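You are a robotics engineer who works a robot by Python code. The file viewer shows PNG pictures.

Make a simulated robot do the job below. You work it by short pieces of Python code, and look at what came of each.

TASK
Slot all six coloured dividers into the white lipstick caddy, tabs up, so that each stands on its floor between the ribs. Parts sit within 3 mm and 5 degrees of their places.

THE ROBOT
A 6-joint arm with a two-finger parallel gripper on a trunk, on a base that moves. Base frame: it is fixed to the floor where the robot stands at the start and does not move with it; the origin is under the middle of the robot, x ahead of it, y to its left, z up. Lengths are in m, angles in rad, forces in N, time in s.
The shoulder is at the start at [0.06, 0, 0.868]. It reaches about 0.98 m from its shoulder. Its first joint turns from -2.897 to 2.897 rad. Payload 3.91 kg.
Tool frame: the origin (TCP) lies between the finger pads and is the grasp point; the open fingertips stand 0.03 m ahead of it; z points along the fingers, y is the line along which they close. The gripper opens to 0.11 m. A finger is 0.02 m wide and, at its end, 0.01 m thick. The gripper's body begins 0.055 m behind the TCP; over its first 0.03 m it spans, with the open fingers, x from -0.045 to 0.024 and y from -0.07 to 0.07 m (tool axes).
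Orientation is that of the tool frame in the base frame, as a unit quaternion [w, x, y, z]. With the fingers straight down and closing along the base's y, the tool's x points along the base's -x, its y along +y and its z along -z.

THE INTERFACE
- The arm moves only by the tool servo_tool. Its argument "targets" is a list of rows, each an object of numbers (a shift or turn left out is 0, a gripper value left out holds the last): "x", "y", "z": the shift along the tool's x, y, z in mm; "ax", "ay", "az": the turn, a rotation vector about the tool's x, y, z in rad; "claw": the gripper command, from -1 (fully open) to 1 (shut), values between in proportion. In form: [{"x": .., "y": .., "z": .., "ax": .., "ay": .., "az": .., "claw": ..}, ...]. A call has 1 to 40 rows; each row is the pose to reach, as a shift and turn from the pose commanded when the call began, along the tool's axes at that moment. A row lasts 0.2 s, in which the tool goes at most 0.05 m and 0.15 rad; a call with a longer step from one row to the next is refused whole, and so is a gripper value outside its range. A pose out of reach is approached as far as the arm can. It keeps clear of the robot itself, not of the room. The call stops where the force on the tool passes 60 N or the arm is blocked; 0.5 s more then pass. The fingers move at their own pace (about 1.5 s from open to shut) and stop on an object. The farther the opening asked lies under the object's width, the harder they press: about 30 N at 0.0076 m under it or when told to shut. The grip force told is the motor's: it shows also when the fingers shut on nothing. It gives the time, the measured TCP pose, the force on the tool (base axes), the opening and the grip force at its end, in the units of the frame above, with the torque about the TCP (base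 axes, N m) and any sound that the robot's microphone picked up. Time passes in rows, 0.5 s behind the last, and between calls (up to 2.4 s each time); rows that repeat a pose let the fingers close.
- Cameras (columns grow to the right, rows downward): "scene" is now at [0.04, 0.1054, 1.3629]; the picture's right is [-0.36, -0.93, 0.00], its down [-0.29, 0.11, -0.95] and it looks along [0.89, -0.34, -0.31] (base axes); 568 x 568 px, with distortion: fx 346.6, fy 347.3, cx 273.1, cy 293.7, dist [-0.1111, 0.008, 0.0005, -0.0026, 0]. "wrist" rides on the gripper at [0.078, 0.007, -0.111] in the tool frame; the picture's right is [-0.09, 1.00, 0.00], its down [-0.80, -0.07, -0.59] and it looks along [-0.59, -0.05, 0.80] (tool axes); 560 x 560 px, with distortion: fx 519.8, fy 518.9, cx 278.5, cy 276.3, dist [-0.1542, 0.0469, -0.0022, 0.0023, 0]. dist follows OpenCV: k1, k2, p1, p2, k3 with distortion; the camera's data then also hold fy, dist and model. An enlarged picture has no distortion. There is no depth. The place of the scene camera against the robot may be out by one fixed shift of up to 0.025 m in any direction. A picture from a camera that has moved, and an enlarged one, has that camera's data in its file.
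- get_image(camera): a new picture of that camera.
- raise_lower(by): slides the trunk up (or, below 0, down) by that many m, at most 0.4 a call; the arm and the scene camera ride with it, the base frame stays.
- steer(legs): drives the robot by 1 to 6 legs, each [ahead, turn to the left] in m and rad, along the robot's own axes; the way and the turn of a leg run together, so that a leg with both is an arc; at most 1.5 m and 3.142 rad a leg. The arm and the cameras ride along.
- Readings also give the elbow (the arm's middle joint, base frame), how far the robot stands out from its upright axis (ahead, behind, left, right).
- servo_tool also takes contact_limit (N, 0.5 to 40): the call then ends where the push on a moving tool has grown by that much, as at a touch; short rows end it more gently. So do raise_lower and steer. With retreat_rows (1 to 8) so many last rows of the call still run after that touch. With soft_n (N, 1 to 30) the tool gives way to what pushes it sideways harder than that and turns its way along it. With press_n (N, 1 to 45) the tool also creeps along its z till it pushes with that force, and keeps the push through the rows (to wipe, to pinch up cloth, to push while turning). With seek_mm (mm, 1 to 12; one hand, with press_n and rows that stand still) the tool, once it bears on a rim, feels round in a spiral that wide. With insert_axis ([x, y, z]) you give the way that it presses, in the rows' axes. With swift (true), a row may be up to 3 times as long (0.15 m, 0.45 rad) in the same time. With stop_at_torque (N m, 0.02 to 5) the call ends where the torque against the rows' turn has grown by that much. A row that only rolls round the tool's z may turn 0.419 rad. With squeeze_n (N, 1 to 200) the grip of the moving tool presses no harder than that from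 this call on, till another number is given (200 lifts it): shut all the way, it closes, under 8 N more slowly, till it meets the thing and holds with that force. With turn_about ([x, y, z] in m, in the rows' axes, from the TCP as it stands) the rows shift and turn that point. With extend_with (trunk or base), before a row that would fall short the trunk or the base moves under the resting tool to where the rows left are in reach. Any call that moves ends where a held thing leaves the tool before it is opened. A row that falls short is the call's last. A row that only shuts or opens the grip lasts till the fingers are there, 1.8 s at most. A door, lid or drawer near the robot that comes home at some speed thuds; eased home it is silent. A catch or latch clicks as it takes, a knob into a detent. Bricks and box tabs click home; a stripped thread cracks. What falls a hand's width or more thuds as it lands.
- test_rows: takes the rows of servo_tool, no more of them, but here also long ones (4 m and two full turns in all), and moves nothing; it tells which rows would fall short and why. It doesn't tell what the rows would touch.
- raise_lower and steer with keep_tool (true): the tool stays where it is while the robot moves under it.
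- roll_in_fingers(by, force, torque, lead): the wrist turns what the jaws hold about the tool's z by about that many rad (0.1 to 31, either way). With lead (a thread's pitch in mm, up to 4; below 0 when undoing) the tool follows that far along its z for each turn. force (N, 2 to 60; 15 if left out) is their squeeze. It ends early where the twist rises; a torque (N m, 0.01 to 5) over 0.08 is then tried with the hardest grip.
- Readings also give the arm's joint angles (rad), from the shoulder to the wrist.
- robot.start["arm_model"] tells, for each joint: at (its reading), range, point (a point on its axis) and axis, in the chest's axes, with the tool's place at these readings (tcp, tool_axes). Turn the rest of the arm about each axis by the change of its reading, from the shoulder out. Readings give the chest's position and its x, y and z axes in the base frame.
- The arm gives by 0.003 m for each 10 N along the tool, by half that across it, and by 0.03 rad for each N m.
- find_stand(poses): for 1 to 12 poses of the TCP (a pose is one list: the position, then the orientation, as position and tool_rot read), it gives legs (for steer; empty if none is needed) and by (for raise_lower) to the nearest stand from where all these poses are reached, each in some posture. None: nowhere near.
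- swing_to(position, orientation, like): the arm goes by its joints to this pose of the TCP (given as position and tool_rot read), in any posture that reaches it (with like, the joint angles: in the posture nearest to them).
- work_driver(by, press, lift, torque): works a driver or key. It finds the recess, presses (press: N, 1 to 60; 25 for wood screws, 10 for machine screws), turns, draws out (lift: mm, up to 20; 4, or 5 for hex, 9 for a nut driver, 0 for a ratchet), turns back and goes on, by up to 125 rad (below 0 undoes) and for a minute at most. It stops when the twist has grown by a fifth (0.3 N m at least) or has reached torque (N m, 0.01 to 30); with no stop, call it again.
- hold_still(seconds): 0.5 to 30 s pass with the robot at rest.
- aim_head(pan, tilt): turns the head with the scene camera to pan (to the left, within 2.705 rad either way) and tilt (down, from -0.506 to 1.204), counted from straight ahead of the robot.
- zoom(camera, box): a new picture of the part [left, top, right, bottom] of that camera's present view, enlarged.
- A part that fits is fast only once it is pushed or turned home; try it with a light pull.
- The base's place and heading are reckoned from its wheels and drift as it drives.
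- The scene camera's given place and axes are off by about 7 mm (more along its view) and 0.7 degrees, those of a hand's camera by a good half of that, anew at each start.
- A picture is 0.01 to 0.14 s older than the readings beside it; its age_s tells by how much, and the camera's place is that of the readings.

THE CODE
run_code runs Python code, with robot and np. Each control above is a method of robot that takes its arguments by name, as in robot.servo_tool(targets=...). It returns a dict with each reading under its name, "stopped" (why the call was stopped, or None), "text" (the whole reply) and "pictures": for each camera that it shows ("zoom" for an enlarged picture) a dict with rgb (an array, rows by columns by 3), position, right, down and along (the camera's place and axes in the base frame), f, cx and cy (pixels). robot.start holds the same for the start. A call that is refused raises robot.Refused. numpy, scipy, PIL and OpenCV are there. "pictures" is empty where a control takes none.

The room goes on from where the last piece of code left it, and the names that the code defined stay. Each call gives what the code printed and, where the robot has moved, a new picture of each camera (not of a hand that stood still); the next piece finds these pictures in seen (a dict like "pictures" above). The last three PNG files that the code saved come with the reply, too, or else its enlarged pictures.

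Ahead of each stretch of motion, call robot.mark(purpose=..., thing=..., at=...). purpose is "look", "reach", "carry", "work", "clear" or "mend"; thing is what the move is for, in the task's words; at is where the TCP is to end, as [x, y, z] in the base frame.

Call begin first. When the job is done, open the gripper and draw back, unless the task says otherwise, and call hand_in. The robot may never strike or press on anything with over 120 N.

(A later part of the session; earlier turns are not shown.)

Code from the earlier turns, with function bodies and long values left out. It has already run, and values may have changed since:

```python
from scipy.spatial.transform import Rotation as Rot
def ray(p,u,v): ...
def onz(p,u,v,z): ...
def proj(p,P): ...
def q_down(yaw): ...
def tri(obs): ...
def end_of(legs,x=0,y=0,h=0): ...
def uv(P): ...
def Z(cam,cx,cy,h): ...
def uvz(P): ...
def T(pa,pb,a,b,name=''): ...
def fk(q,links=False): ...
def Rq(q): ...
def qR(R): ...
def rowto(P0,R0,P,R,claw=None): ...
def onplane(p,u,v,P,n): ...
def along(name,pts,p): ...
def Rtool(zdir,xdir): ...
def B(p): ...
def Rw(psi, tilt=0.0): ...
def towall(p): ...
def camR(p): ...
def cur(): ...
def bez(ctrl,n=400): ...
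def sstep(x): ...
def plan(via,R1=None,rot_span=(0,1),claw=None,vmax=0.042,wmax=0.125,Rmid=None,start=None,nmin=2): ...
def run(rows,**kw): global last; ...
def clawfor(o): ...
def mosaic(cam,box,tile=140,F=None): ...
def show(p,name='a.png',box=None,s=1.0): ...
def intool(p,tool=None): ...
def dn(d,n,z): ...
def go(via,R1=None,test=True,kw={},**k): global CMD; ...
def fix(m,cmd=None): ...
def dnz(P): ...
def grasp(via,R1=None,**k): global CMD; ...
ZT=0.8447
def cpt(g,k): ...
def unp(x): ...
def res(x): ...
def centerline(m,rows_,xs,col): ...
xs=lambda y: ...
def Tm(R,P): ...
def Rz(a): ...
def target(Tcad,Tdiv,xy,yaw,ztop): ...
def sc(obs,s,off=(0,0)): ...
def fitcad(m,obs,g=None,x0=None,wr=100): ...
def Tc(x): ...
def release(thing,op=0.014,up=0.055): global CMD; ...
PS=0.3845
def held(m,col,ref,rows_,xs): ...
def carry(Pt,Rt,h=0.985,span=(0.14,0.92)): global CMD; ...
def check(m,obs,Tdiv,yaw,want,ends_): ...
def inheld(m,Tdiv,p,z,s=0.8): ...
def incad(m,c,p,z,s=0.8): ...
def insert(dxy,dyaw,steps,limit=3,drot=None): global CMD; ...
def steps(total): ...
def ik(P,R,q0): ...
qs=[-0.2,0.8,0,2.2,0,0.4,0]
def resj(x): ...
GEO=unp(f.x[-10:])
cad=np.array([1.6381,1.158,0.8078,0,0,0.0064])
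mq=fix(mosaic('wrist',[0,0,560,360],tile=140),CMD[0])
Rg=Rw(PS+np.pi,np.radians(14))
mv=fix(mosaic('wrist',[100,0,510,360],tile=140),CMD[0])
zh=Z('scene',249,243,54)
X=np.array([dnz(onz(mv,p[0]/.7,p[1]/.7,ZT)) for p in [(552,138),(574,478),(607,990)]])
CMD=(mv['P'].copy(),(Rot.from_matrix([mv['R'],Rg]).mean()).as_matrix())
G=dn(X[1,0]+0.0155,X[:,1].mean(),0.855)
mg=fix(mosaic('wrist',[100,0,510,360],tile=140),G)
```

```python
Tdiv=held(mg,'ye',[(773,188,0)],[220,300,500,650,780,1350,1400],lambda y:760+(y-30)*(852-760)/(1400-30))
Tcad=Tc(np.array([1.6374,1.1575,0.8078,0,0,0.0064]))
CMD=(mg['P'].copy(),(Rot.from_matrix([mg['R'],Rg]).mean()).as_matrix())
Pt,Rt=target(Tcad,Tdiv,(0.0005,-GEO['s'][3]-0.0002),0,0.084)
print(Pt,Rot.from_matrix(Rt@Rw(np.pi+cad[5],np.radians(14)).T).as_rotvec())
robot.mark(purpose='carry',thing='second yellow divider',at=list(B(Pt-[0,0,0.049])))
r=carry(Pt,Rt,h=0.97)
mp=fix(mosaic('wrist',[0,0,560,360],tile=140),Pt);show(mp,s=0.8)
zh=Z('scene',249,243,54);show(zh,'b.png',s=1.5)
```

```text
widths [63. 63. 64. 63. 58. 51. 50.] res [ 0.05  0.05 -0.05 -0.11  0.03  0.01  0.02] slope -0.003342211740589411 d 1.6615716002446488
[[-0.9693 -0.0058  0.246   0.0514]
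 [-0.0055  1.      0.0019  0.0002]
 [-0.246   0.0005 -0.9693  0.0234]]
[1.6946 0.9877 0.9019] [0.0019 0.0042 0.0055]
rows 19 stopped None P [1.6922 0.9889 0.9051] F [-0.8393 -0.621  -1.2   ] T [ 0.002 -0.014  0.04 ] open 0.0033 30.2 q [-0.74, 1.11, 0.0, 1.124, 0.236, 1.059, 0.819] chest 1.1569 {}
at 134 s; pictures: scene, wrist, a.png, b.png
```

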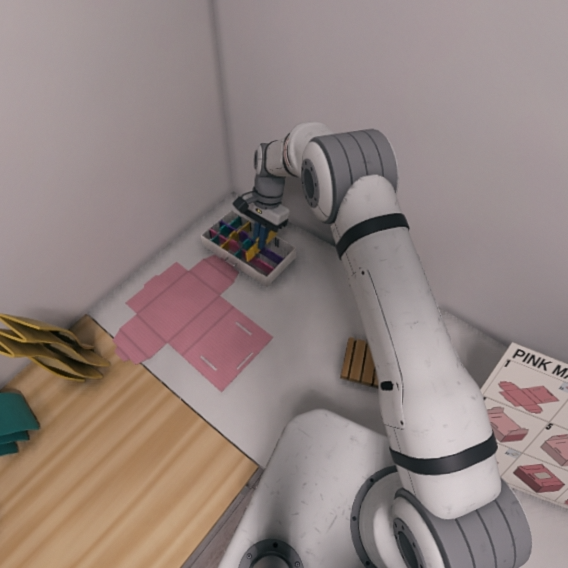

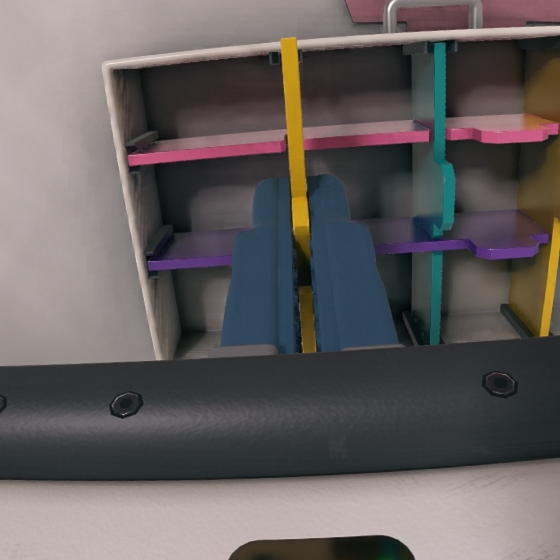

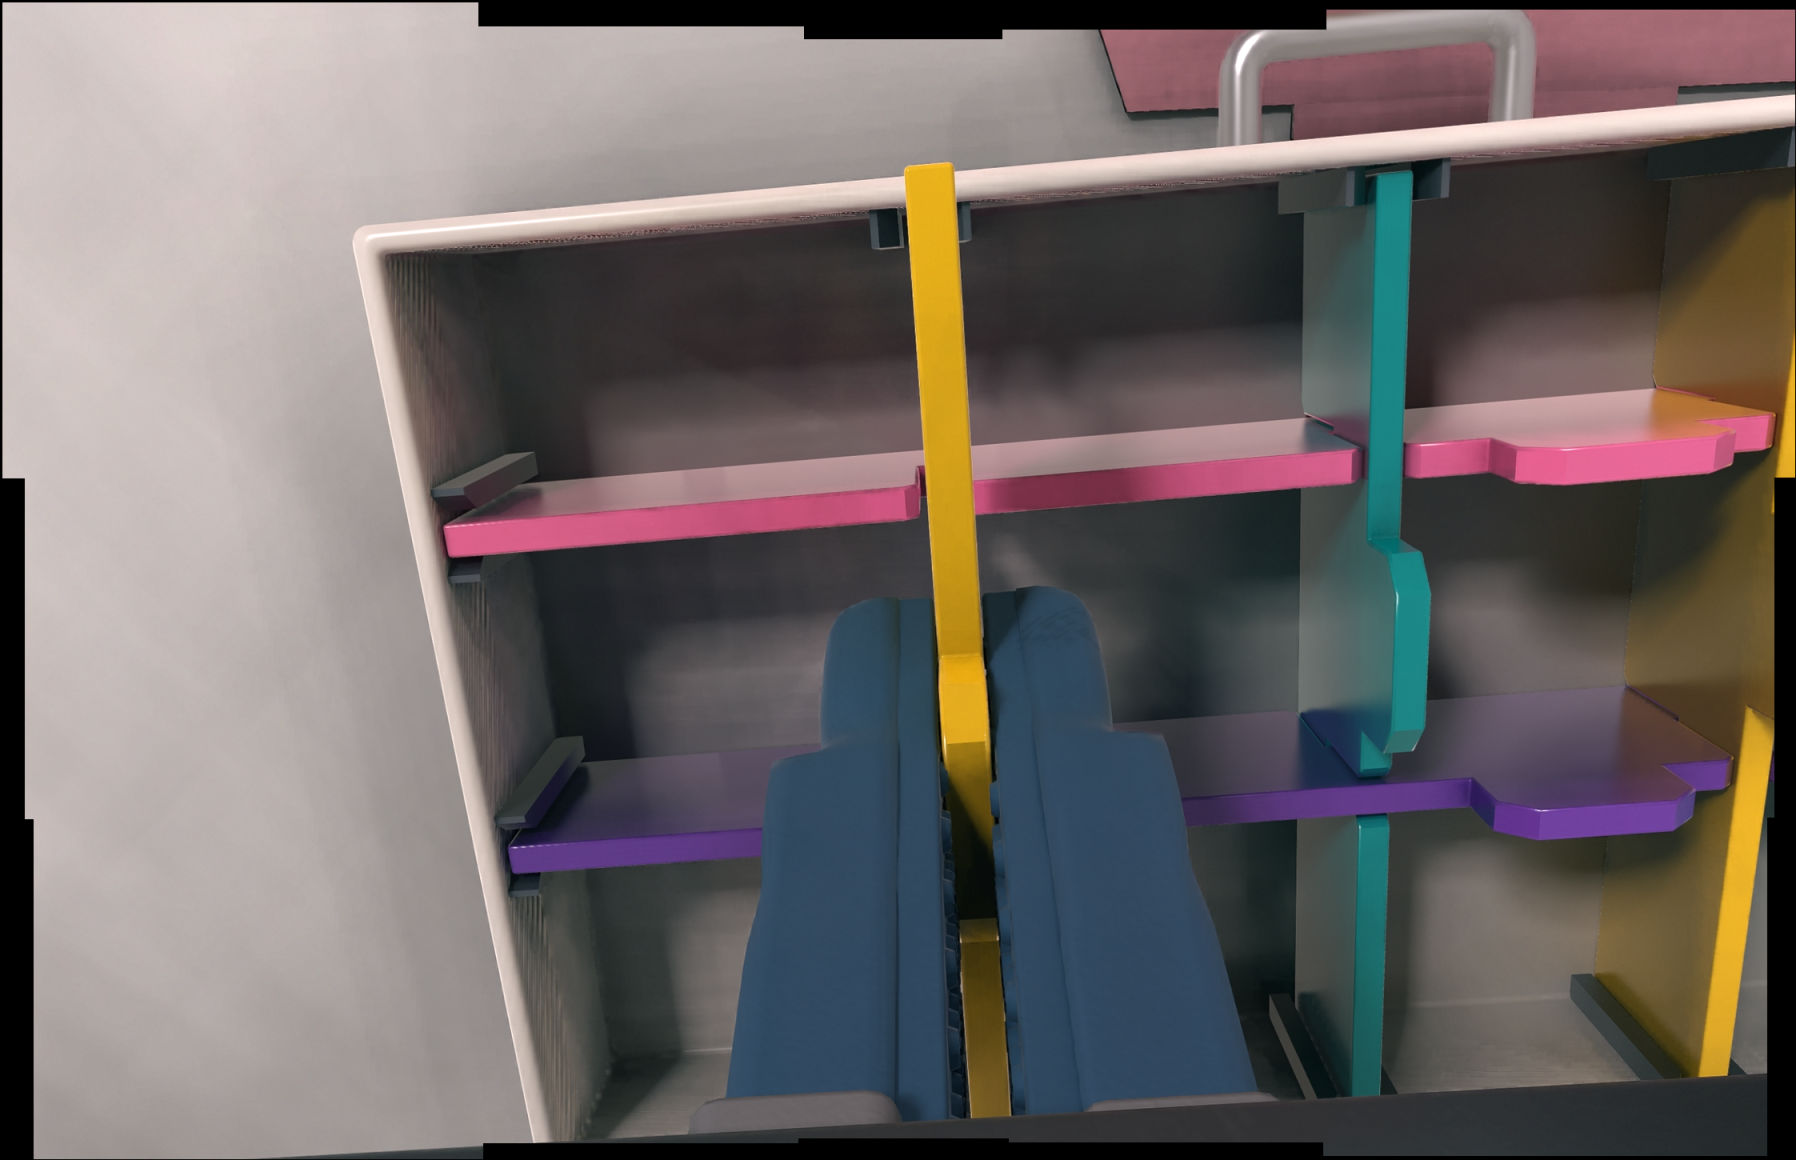

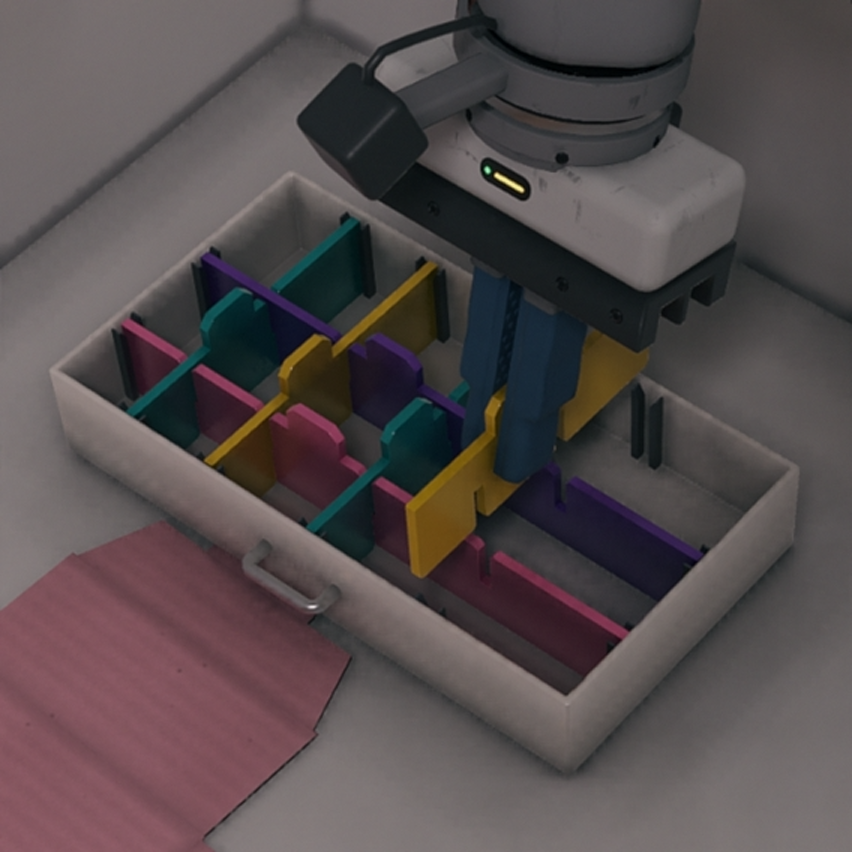

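```python
obsE=sc([(('F',3,-1,'tw'),(870,210)),(('F',3,-1,'ti'),(873,249)),(('F',3,1,'tw'),(969,202)),(('F',3,1,'ti'),(971,240)),(('F',2,-1,'tw'),(1348,168)),(('F',2,-1,'ti'),(1347,206)),(('F',2,1,'tw'),(1451,158)),(('F',2,1,'ti'),(1449,197)),(('F',2,-1,'bo'),(1279,214)),
(('R',0,-1,'tw'),(431,488)),(('R',0,-1,'ti'),(464,485)),(('R',0,-1,'bo'),(534,451)),(('R',0,-1,'bi'),(538,474)),(('R',0,1,'tw'),(449,582)),(('R',0,1,'ti'),(481,580)),(('R',1,-1,'tw'),(496,819)),(('R',1,-1,'ti'),(526,817)),(('R',1,-1,'bo'),(582,736)),(('R',1,1,'tw'),(511,896)),(('R',1,1,'ti'),(540,894)),(('B',2,-1,'bo'),(1270,995)),(('B',2,-1,'bi'),(1289,994)),(('B',1,-1,'bo'),(1572,976)),(('B',1,-1,'bi'),(1591,975))],0.8)
c,M=check(mp,obsE,Tdiv,0,(0.0005,-GEO['s'][3]),(0,0.05,0.122))
print(inheld(mp,Tdiv,(929,164),0),inheld(mp,Tdiv,(961,656),0),inheld(mp,Tdiv,(990,1110),0))
print('pink',[incad(mp,c,p,0.0345) for p in [(905,488),(907,519),(1200,459),(1199,491)]])
print('purple',[incad(mp,c,p,0.0345) for p in [(700,832),(702,859)]])
print('teal end, tab',incad(mp,c,(1395,172),0.0345),incad(mp,c,(1384,540),0.0345))
print(mp['P'],Rot.from_matrix(mp['R']@Rt.T).as_rotvec())
```

```text
cad [1.6375 1.1576 0.8086 0.0047 0.0026 0.0061] rms 1.12 max 2.7
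ref [-0.0018 -0.169   0.086 ] want [ 0.0005 -0.17  ] rot err [-0.0004 -0.0029 -0.002 ]
  bottom 0 [-0.0017 -0.169   0.052 ]
  bottom 0.05 [ 0.0483 -0.1691  0.0522]
  bottom 0.122 [ 0.1203 -0.1692  0.0524]
[0.     0.0001 0.    ] [0.0406 0.0001 0.    ] [ 0.0879 -0.     -0.    ]
pink [array([ 0.0305, -0.1742,  0.0345]), array([ 0.0342, -0.1743,  0.0345]), array([ 0.0299, -0.139 ,  0.0345]), array([ 0.0336, -0.1392,  0.0345])]
purple [array([ 0.0723, -0.2046,  0.0345]), array([ 0.0761, -0.2048,  0.0345])]
teal end, tab [ 0.0008 -0.1174  0.0345] [ 0.0412 -0.117   0.0345]
[1.6926 0.9884 0.9039] [ 0.0043 -0.0002 -0.0022]
at 134 s; pictures: none, as the robot has not moved
```

```python
r=insert((0.0024,-0.0012),0.002,steps(52),drot=[-0.001,0.002,0])
mq=fix(mosaic('wrist',[0,0,560,360],tile=140),CMD[0]);show(mq,s=0.6)
zh=Z('scene',249,243,54);show(zh,'b.png',s=1.5)
```

```text
rows 21 stopped stopped in row 8: the force on the tool changed by as much as was asked; the commanded pose now lies on the row's line, as far along as the tool got P [1.6958 0.9869 0.8884] F [-0.7408  0.6791  0.7   ] T [ 0.0221 -0.054   0.01  ] open 0.0033 30.2 q [-0.735, 1.14, 0.0, 1.112, 0.236, 1.044, 0.81] chest 1.1568 {}
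[1.697  0.9865 0.8884]
at 136 s; pictures: scene, wrist, a.png, b.png
```

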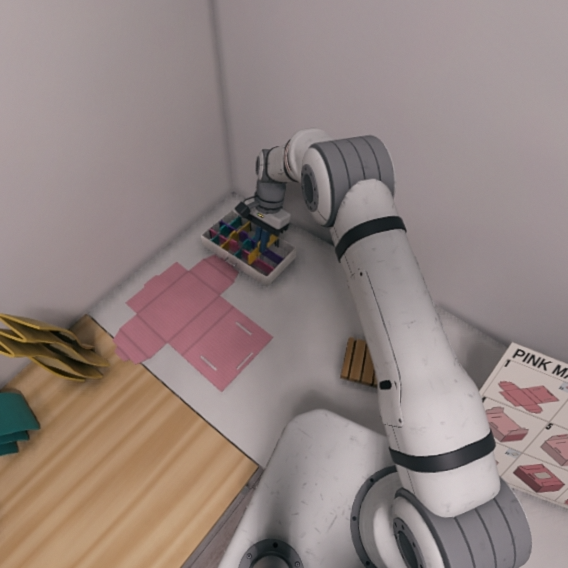

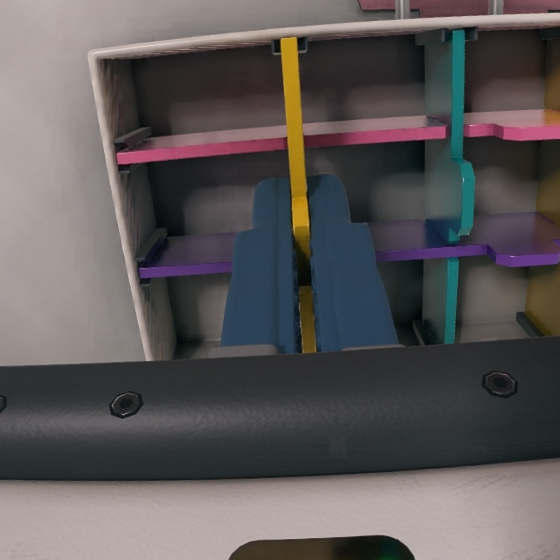

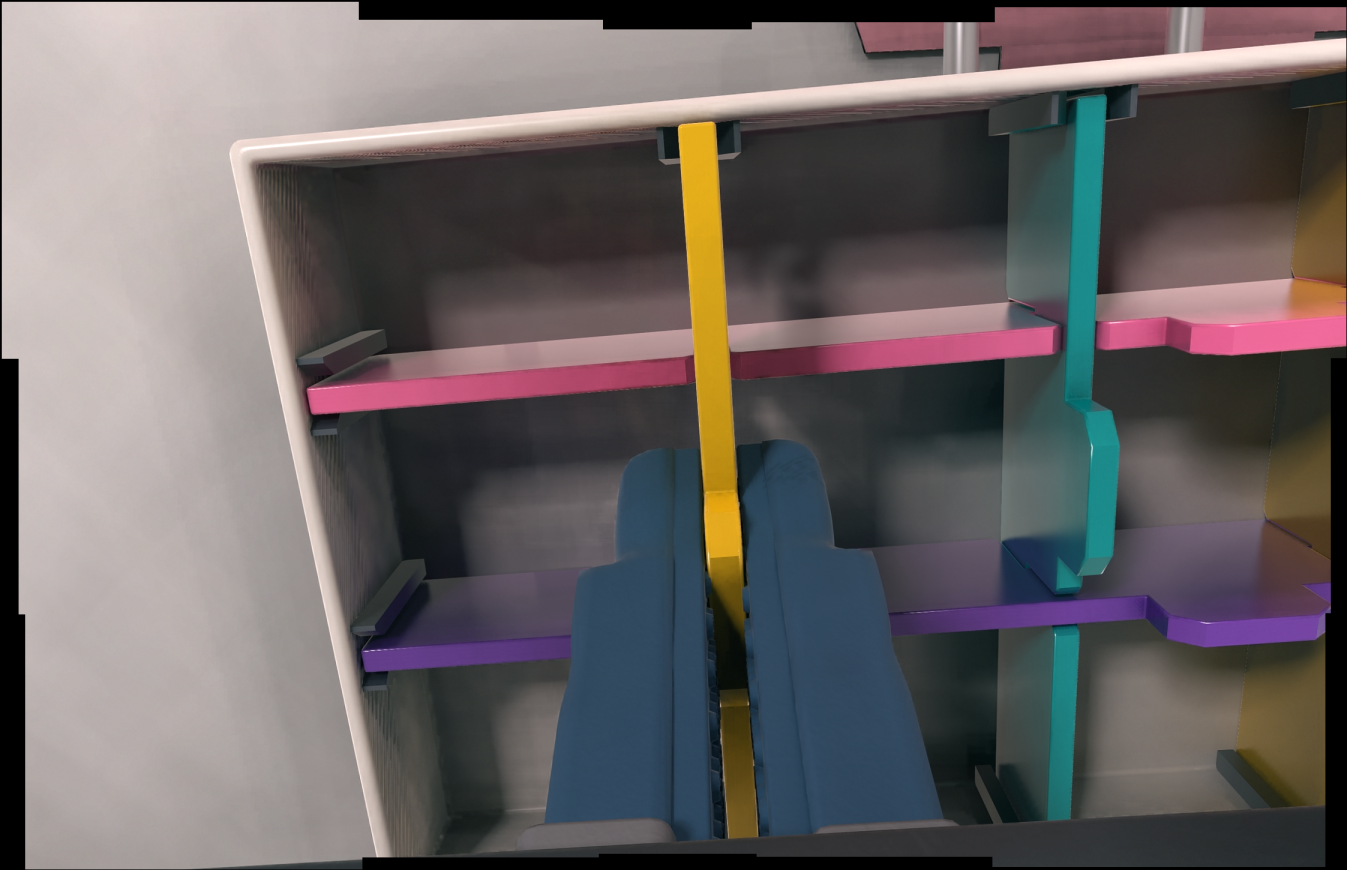

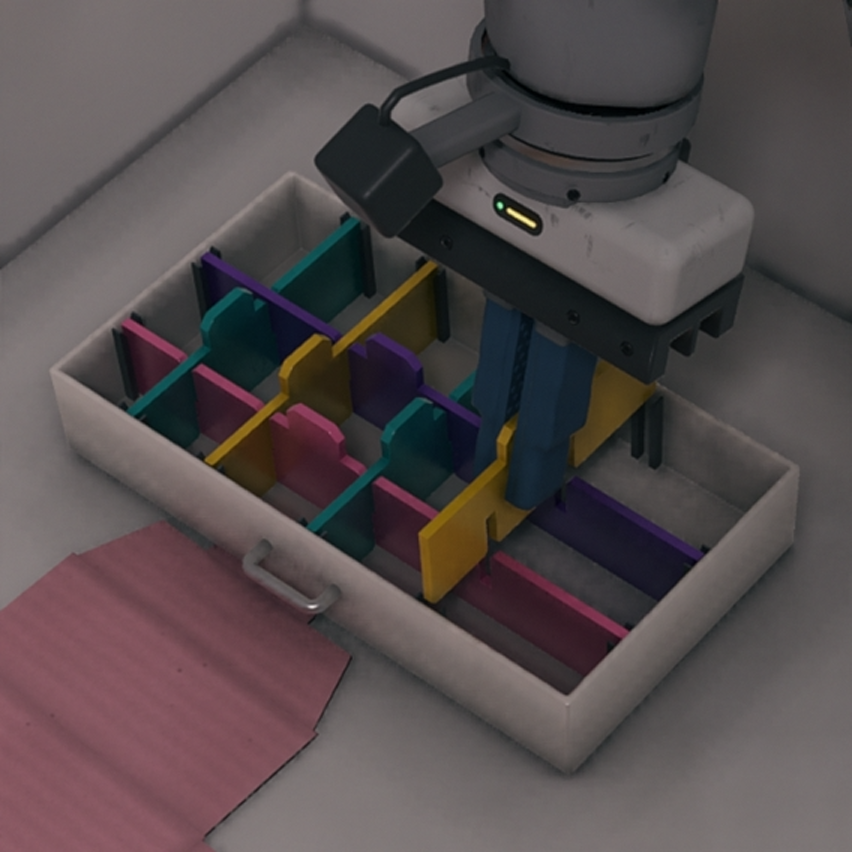

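```python
obsF=sc([(('F',3,-1,'tw'),(657,128)),(('F',3,-1,'ti'),(659,160)),(('F',3,1,'tw'),(739,121)),(('F',3,1,'ti'),(741,153)),(('F',2,-1,'tw'),(1053,93)),(('F',2,-1,'ti'),(1051,125)),(('F',2,1,'tw'),(1138,85)),(('F',2,1,'ti'),(1137,117)),(('F',2,-1,'bo'),(990,136)),
(('R',0,-1,'tw'),(297,357)),(('R',0,-1,'ti'),(323,355)),(('R',0,-1,'bo'),(384,329)),(('R',0,-1,'bi'),(387,348)),(('R',0,1,'tw'),(313,435)),(('R',0,1,'ti'),(338,433)),(('R',1,-1,'tw'),(352,628)),(('R',1,-1,'ti'),(375,627)),(('R',1,-1,'bo'),(424,559)),(('R',1,1,'tw'),(364,690)),(('R',1,1,'ti'),(387,689)),(('B',2,-1,'bo'),(976,767)),(('B',2,-1,'bi'),(991,766)),(('B',1,-1,'bo'),(1218,751)),(('B',1,-1,'bi'),(1233,750))],0.6)
c,M=check(mq,obsF,Tdiv,0,(0.0005,-GEO['s'][3]),(0,0.05,0.1225))
print(inheld(mq,Tdiv,(697,123),0,0.6),inheld(mq,Tdiv,(721,491),0,0.6))
print('teal end',incad(mq,c,(1091,96),0.0345,0.6))
a=Z('scene',276,237,14);b=Z('scene',254,259,14);show(np.hstack([a['rgb'],b['rgb']]),'b.png')
```

```text
cad [1.6374 1.1577 0.809  0.0052 0.0022 0.0063] rms 1.31 max 3.3
ref [ 0.0013 -0.1705  0.0703] want [ 0.0005 -0.17  ] rot err [-0.0009 -0.004  -0.0012]
  bottom 0 [ 0.0015 -0.1705  0.0363]
  bottom 0.05 [ 0.0515 -0.1706  0.0365]
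  bottom 0.1225 [ 0.124  -0.1706  0.0368]
[0.0001 0.0002 0.    ] [0.0405 0.0001 0.    ]
teal end [ 0.0007 -0.1174  0.0345]
at 136 s; pictures: b.png
```

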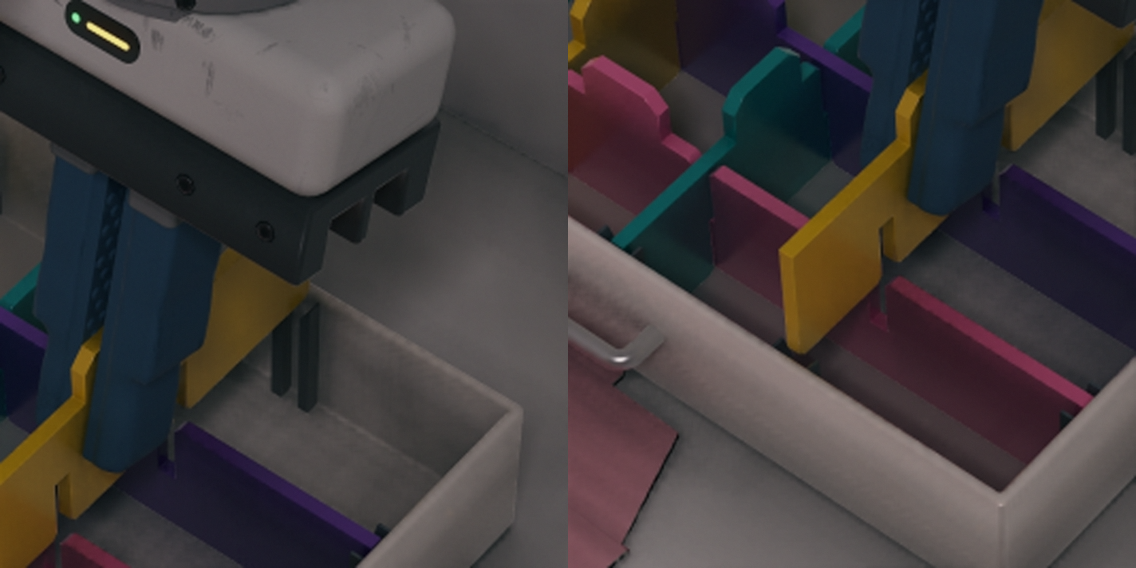

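```python
r=insert((-0.001,0.0003),0.001,[0.3,1,1.7,2.5,3.5,4,4,4,4,4,3,2,1.5,1,1,1,1],limit=3.5,drot=[0,0.002,0])
mq=fix(mosaic('wrist',[0,0,560,360],tile=140),CMD[0]);show(mq,s=0.6)
zh=Z('scene',249,243,54);show(zh,'b.png',s=1.5)
```

```text
rows 17 stopped stopped in row 10: the force on the tool changed by as much as was asked; the commanded pose now lies on the row's line, as far along as the tool got P [1.6959 0.9867 0.8678] F [-0.3399 -0.1204 -0.2   ] T [ 0.016 -0.012  0.01 ] open 0.0033 29.6 q [-0.735, 1.176, 0.0, 1.096, 0.237, 1.026, 0.798] chest 1.1569 {}
[1.696  0.9868 0.8678]
at 139 s; pictures: scene, wrist, a.png, b.png
```

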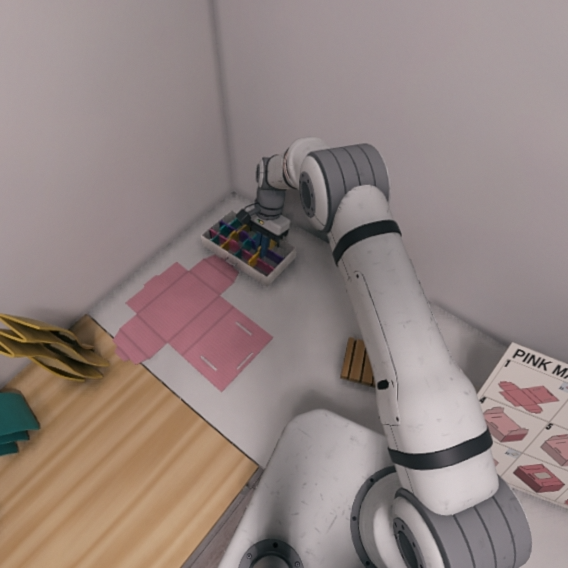

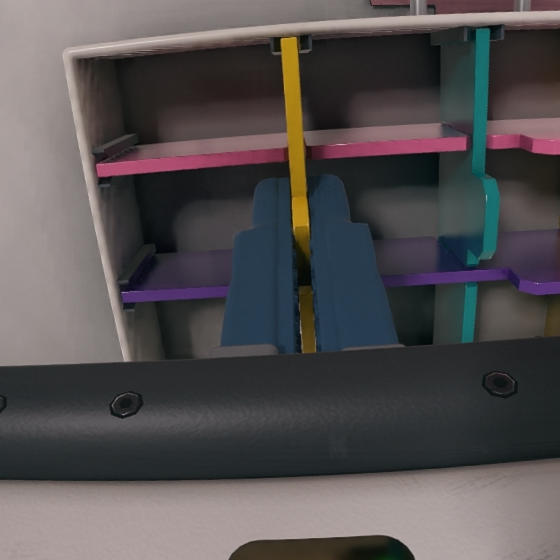

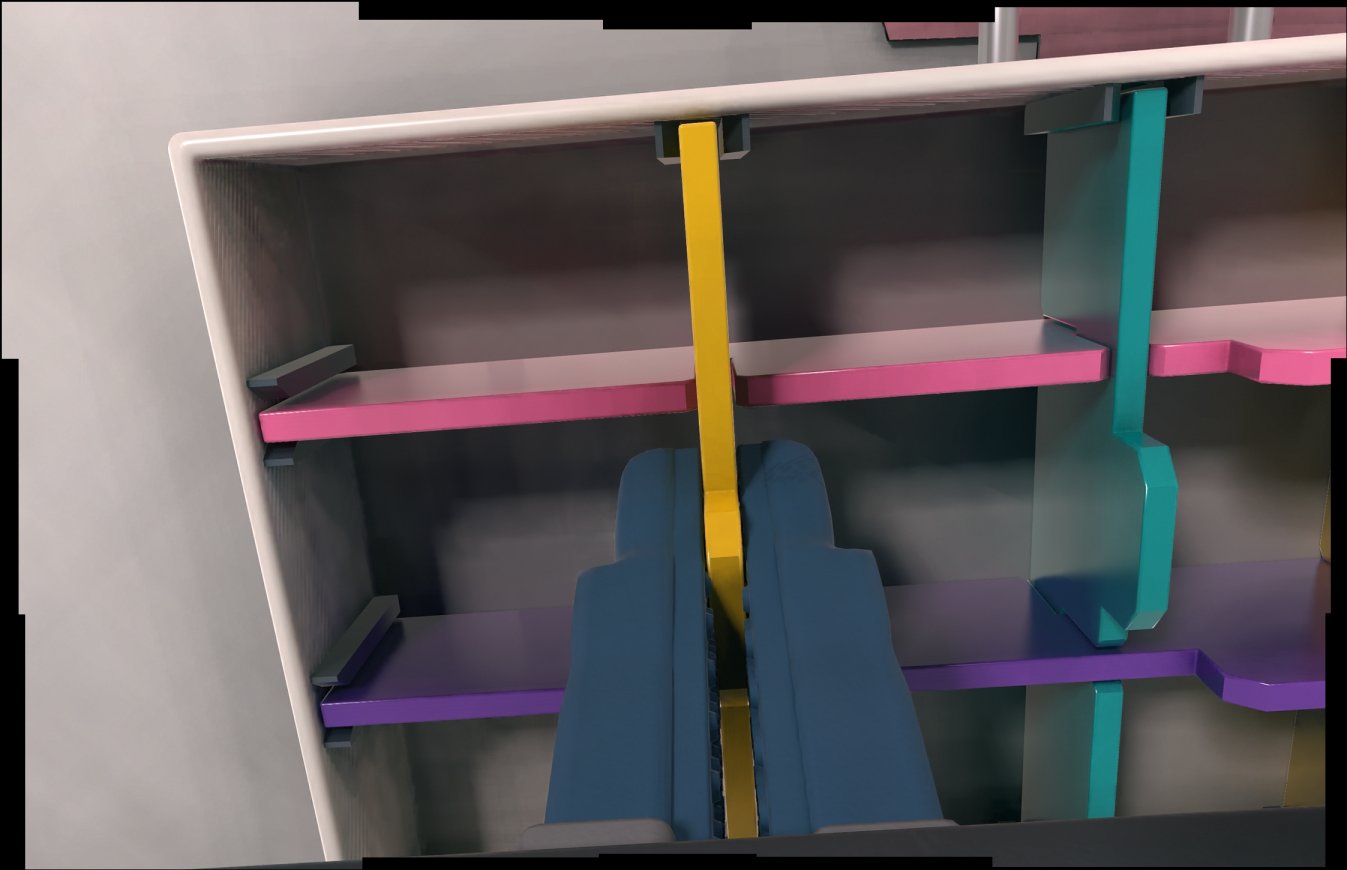

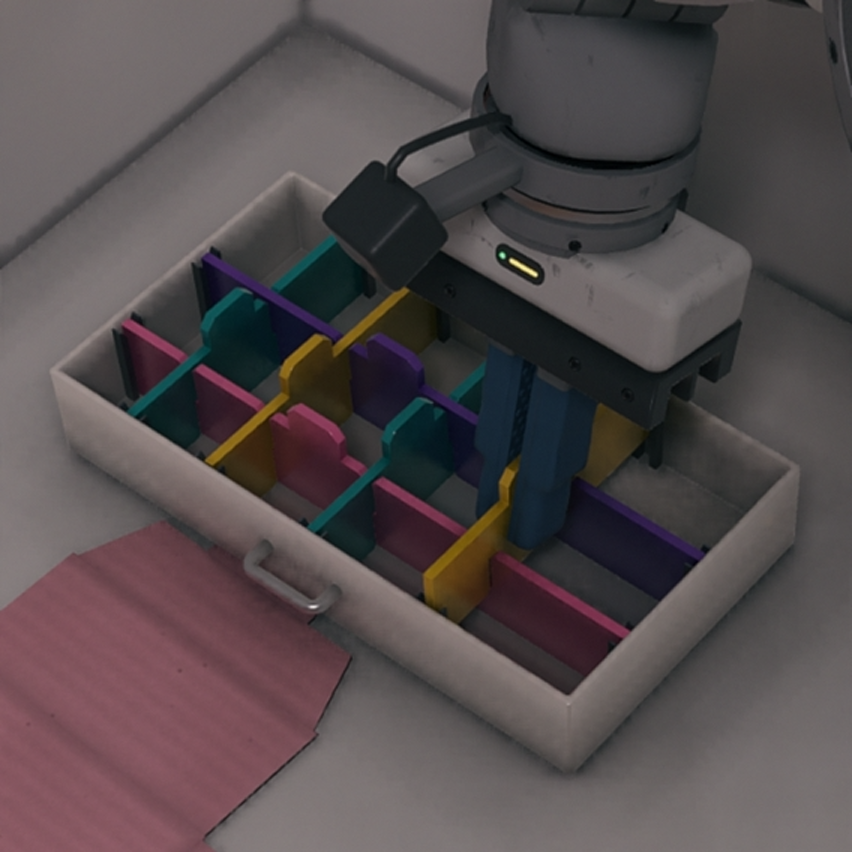

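```python
r=insert((-0.0004,0.0006),0.0,[1,2,2.5,2.5,2.5,2,1.5,1,1,1,1,1,1],limit=4)
mq=fix(mosaic('wrist',[0,0,560,360],tile=140),CMD[0]);show(mq,s=0.6)
zh=Z('scene',249,243,54);show(zh,'b.png',s=1.5)
```

```text
rows 13 stopped stopped in row 13: the force on the tool changed by as much as was asked; the commanded pose now lies on the row's line, as far along as the tool got P [1.6966 0.9884 0.8515] F [-1.239  -0.8215  1.4   ] T [ 0.002  0.036 -0.03 ] open 0.0033 30.6 q [-0.737, 1.208, 0.0, 1.079, 0.241, 1.014, 0.794] chest 1.1568 {}
[1.6956 0.9874 0.8515]
at 142 s; pictures: scene, wrist, a.png, b.png
```

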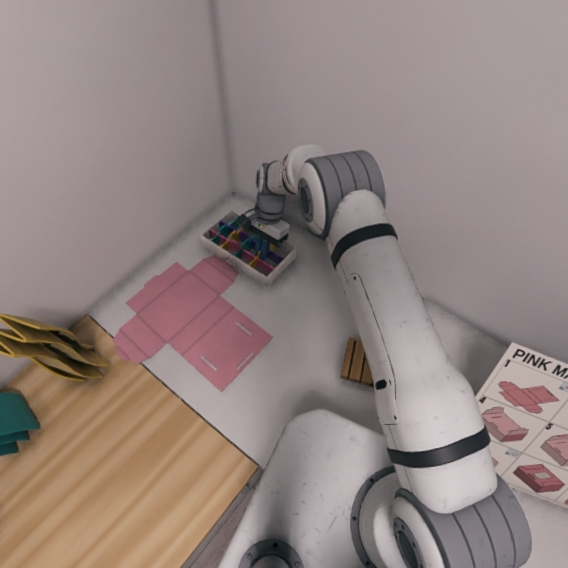

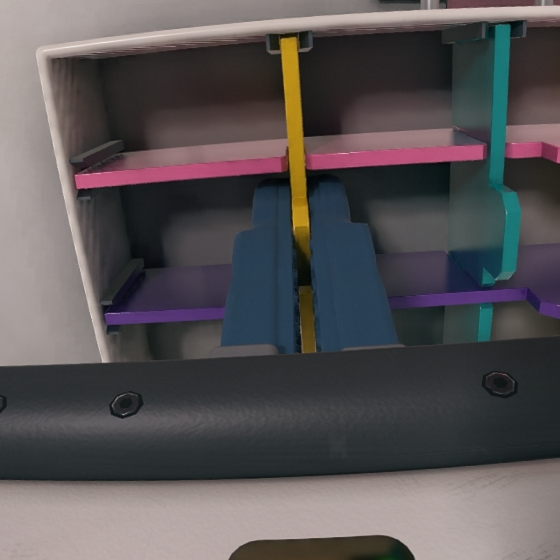

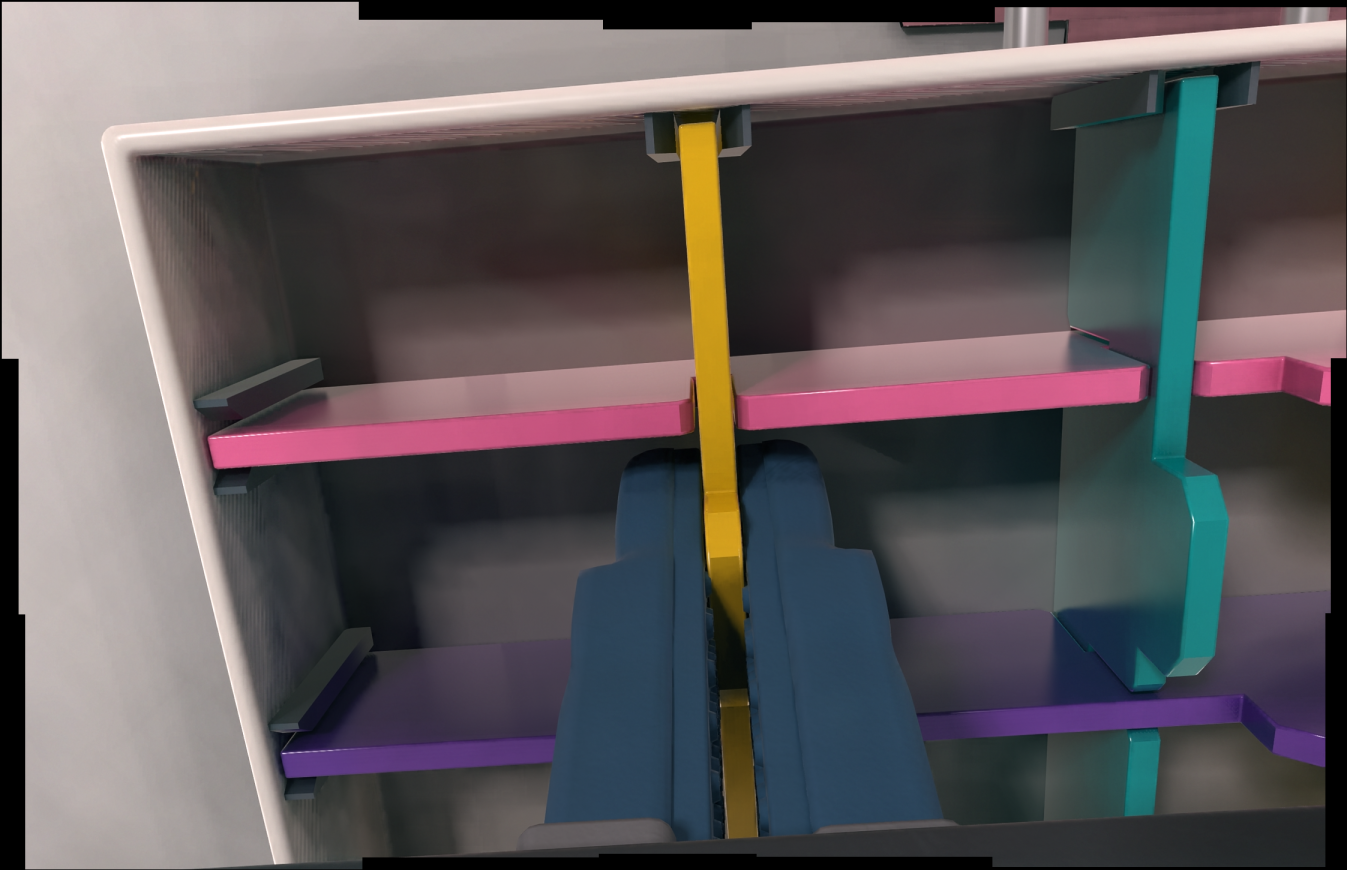

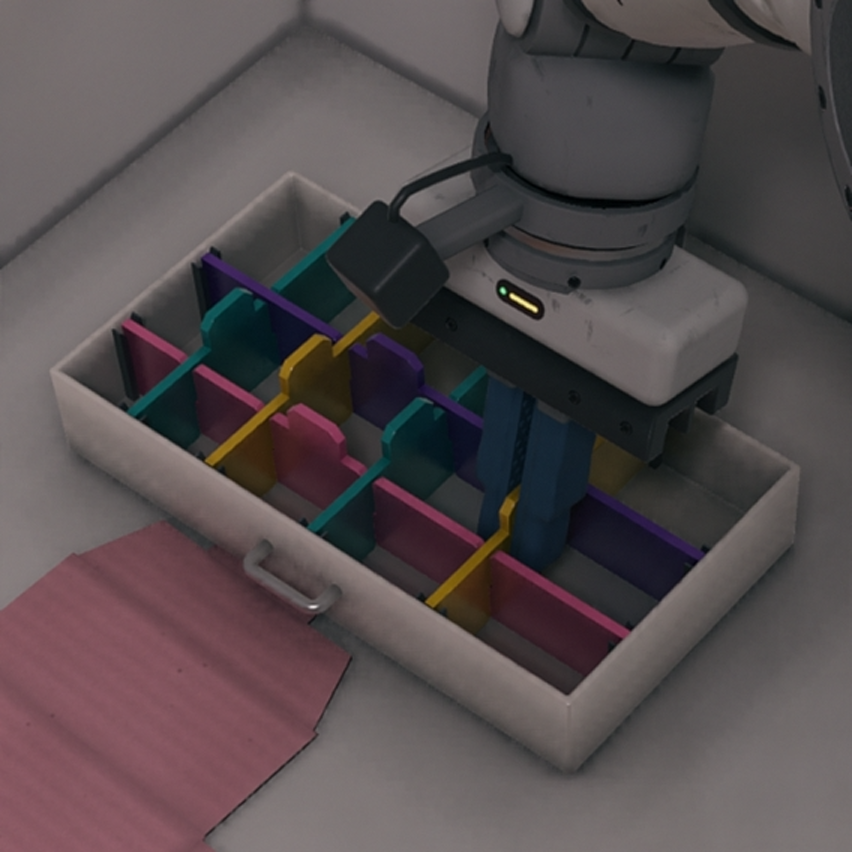

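```python
P0,R0=CMD;PE=np.array([1.69,0.99,1.09])
robot.mark(purpose='clear',thing='second yellow divider',at=list(B(PE)))
rows=[rowto(P0,R0,P0,R0,clawfor(0.014))]
for q in plan([P0+[0,0,0.08],P0+[0,0,0.16],PE],start=CMD,vmax=0.035):
    if np.linalg.norm([q['x'],q['y'],q['z']])>0.13:q['claw']=-1.0
    rows.append(q)
r=run(rows);CMD=(PE,R0)
mf=fix(mosaic('wrist',[100,0,560,360],tile=140),PE);show(mf)
zf=Z('scene',249,243,54);show(zf,'b.png',s=1.5)
```

```text
rows 10 stopped None P [1.6895 0.9903 1.0918] F [-0.72    0.0391  0.9   ] T [-0.034  0.038  0.02 ] open 0.1099 0.1 q [-0.744, 0.874, 0.0, 1.059, 0.213, 1.361, 0.887] chest 1.1569 {}
at 145 s; pictures: scene, wrist, a.png, b.png
```

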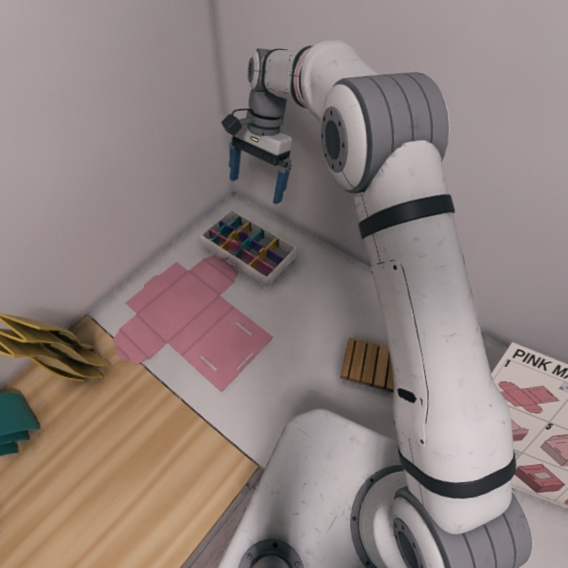

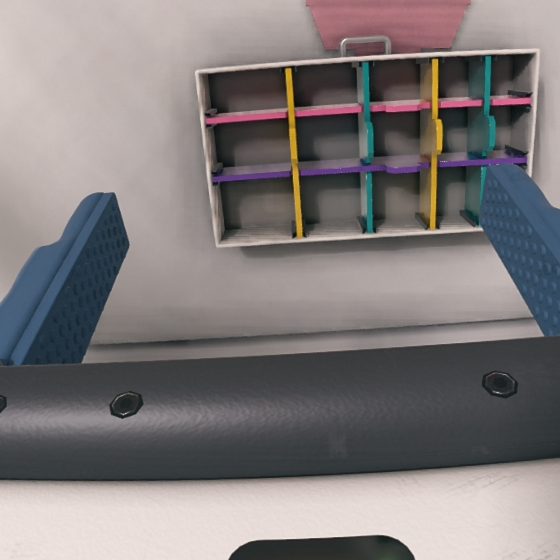

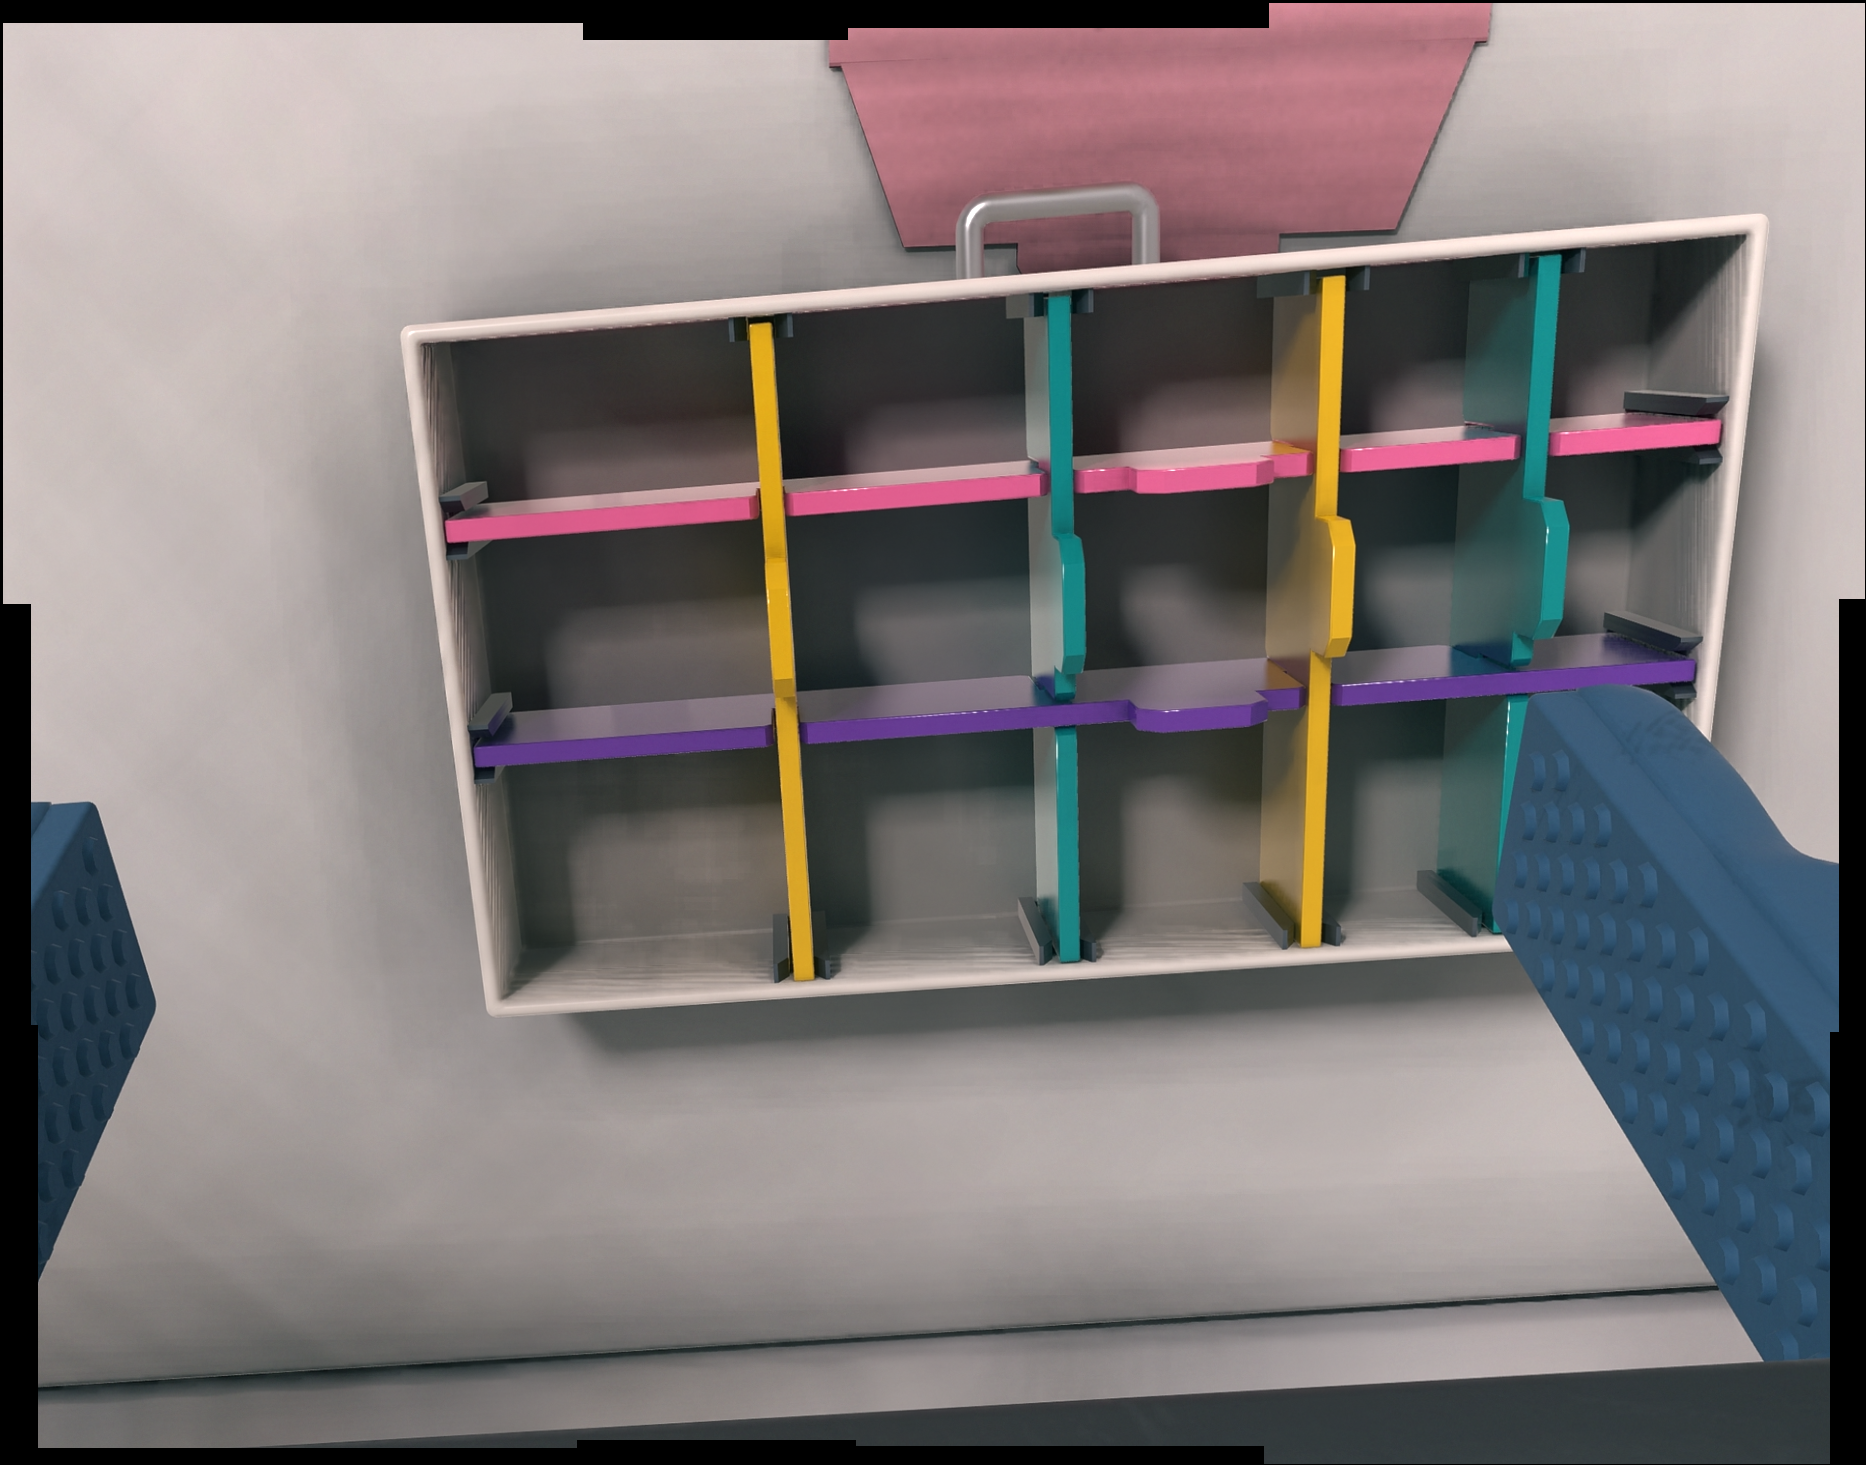

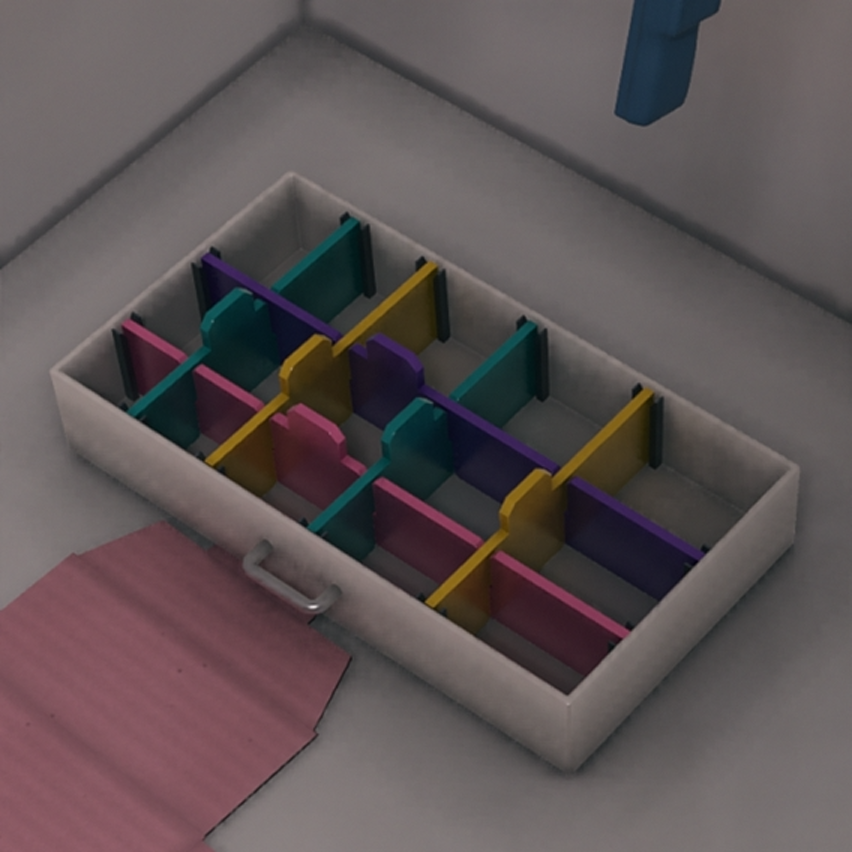

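```python
obsG=[(('F',3,-1,'tw'),(728,319)),(('F',3,1,'tw'),(793,313)),(('F',2,1,'tw'),(1093,289)),(('F',1,1,'tw'),(1371,266)),(('F',0,1,'tw'),(1586,249)),(('L',0,-1,'tw'),(1729,394)),(('L',0,1,'tw'),(1722,461)),(('L',1,-1,'tw'),(1702,636)),(('R',0,-1,'tw'),(439,496)),(('R',0,1,'tw'),(447,559)),(('R',1,-1,'tw'),(468,724)),(('R',1,1,'tw'),(476,782)),(('B',3,-1,'tw'),(776,982)),(('B',3,1,'tw'),(832,978)),(('B',2,-1,'tw'),(1039,964)),(('B',2,1,'tw'),(1096,960)),(('B',1,-1,'tw'),(1282,949)),(('B',1,1,'tw'),(1340,944)),(('B',2,-1,'bo'),(1018,899)),(('B',1,-1,'bo'),(1243,884)),(('B',0,-1,'bo'),(1419,872)),(('L',0,-1,'bo'),(1625,393)),(('L',1,-1,'bo'),(1605,614)),(('R',1,-1,'bo'),(511,692))]
c=fitcad(mf,obsG,x0=cad)
for n,ax,w,ps in [('pink',0,GEO['l'][0],[(447,531),(1720,430)]),('purple',0,GEO['l'][1],[(476,756),(1694,670)]),('teal1',1,-GEO['s'][0],[(1549,256),(1519,700)]),('yellow',1,-GEO['s'][1],[(1334,277),(1311,947)]),('teal2',1,-GEO['s'][2],[(1060,296),(1069,962)]),('yellow2',1,-GEO['s'][3],[(760,324),(805,980)])]:
    print(n,[round((incad(mf,c,p,0.0345,1)[ax]-w)*1000,1) for p in ps],'mm off rib centre')
```

```text
cad [ 1.6372  1.1585  0.8094  0.0054 -0.001   0.0073] rms 0.7 max 1.7
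pink [np.float64(0.8), np.float64(0.2)] mm off rib centre
purple [np.float64(0.7), np.float64(0.8)] mm off rib centre
teal1 [np.float64(-0.1), np.float64(0.4)] mm off rib centre
yellow [np.float64(-0.2), np.float64(0.2)] mm off rib centre
teal2 [np.float64(0.0), np.float64(0.4)] mm off rib centre
yellow2 [np.float64(-0.3), np.float64(0.4)] mm off rib centre
at 145 s; pictures: none, as the robot has not moved
```

Request:
hand_in()

```text
Handed in.
```

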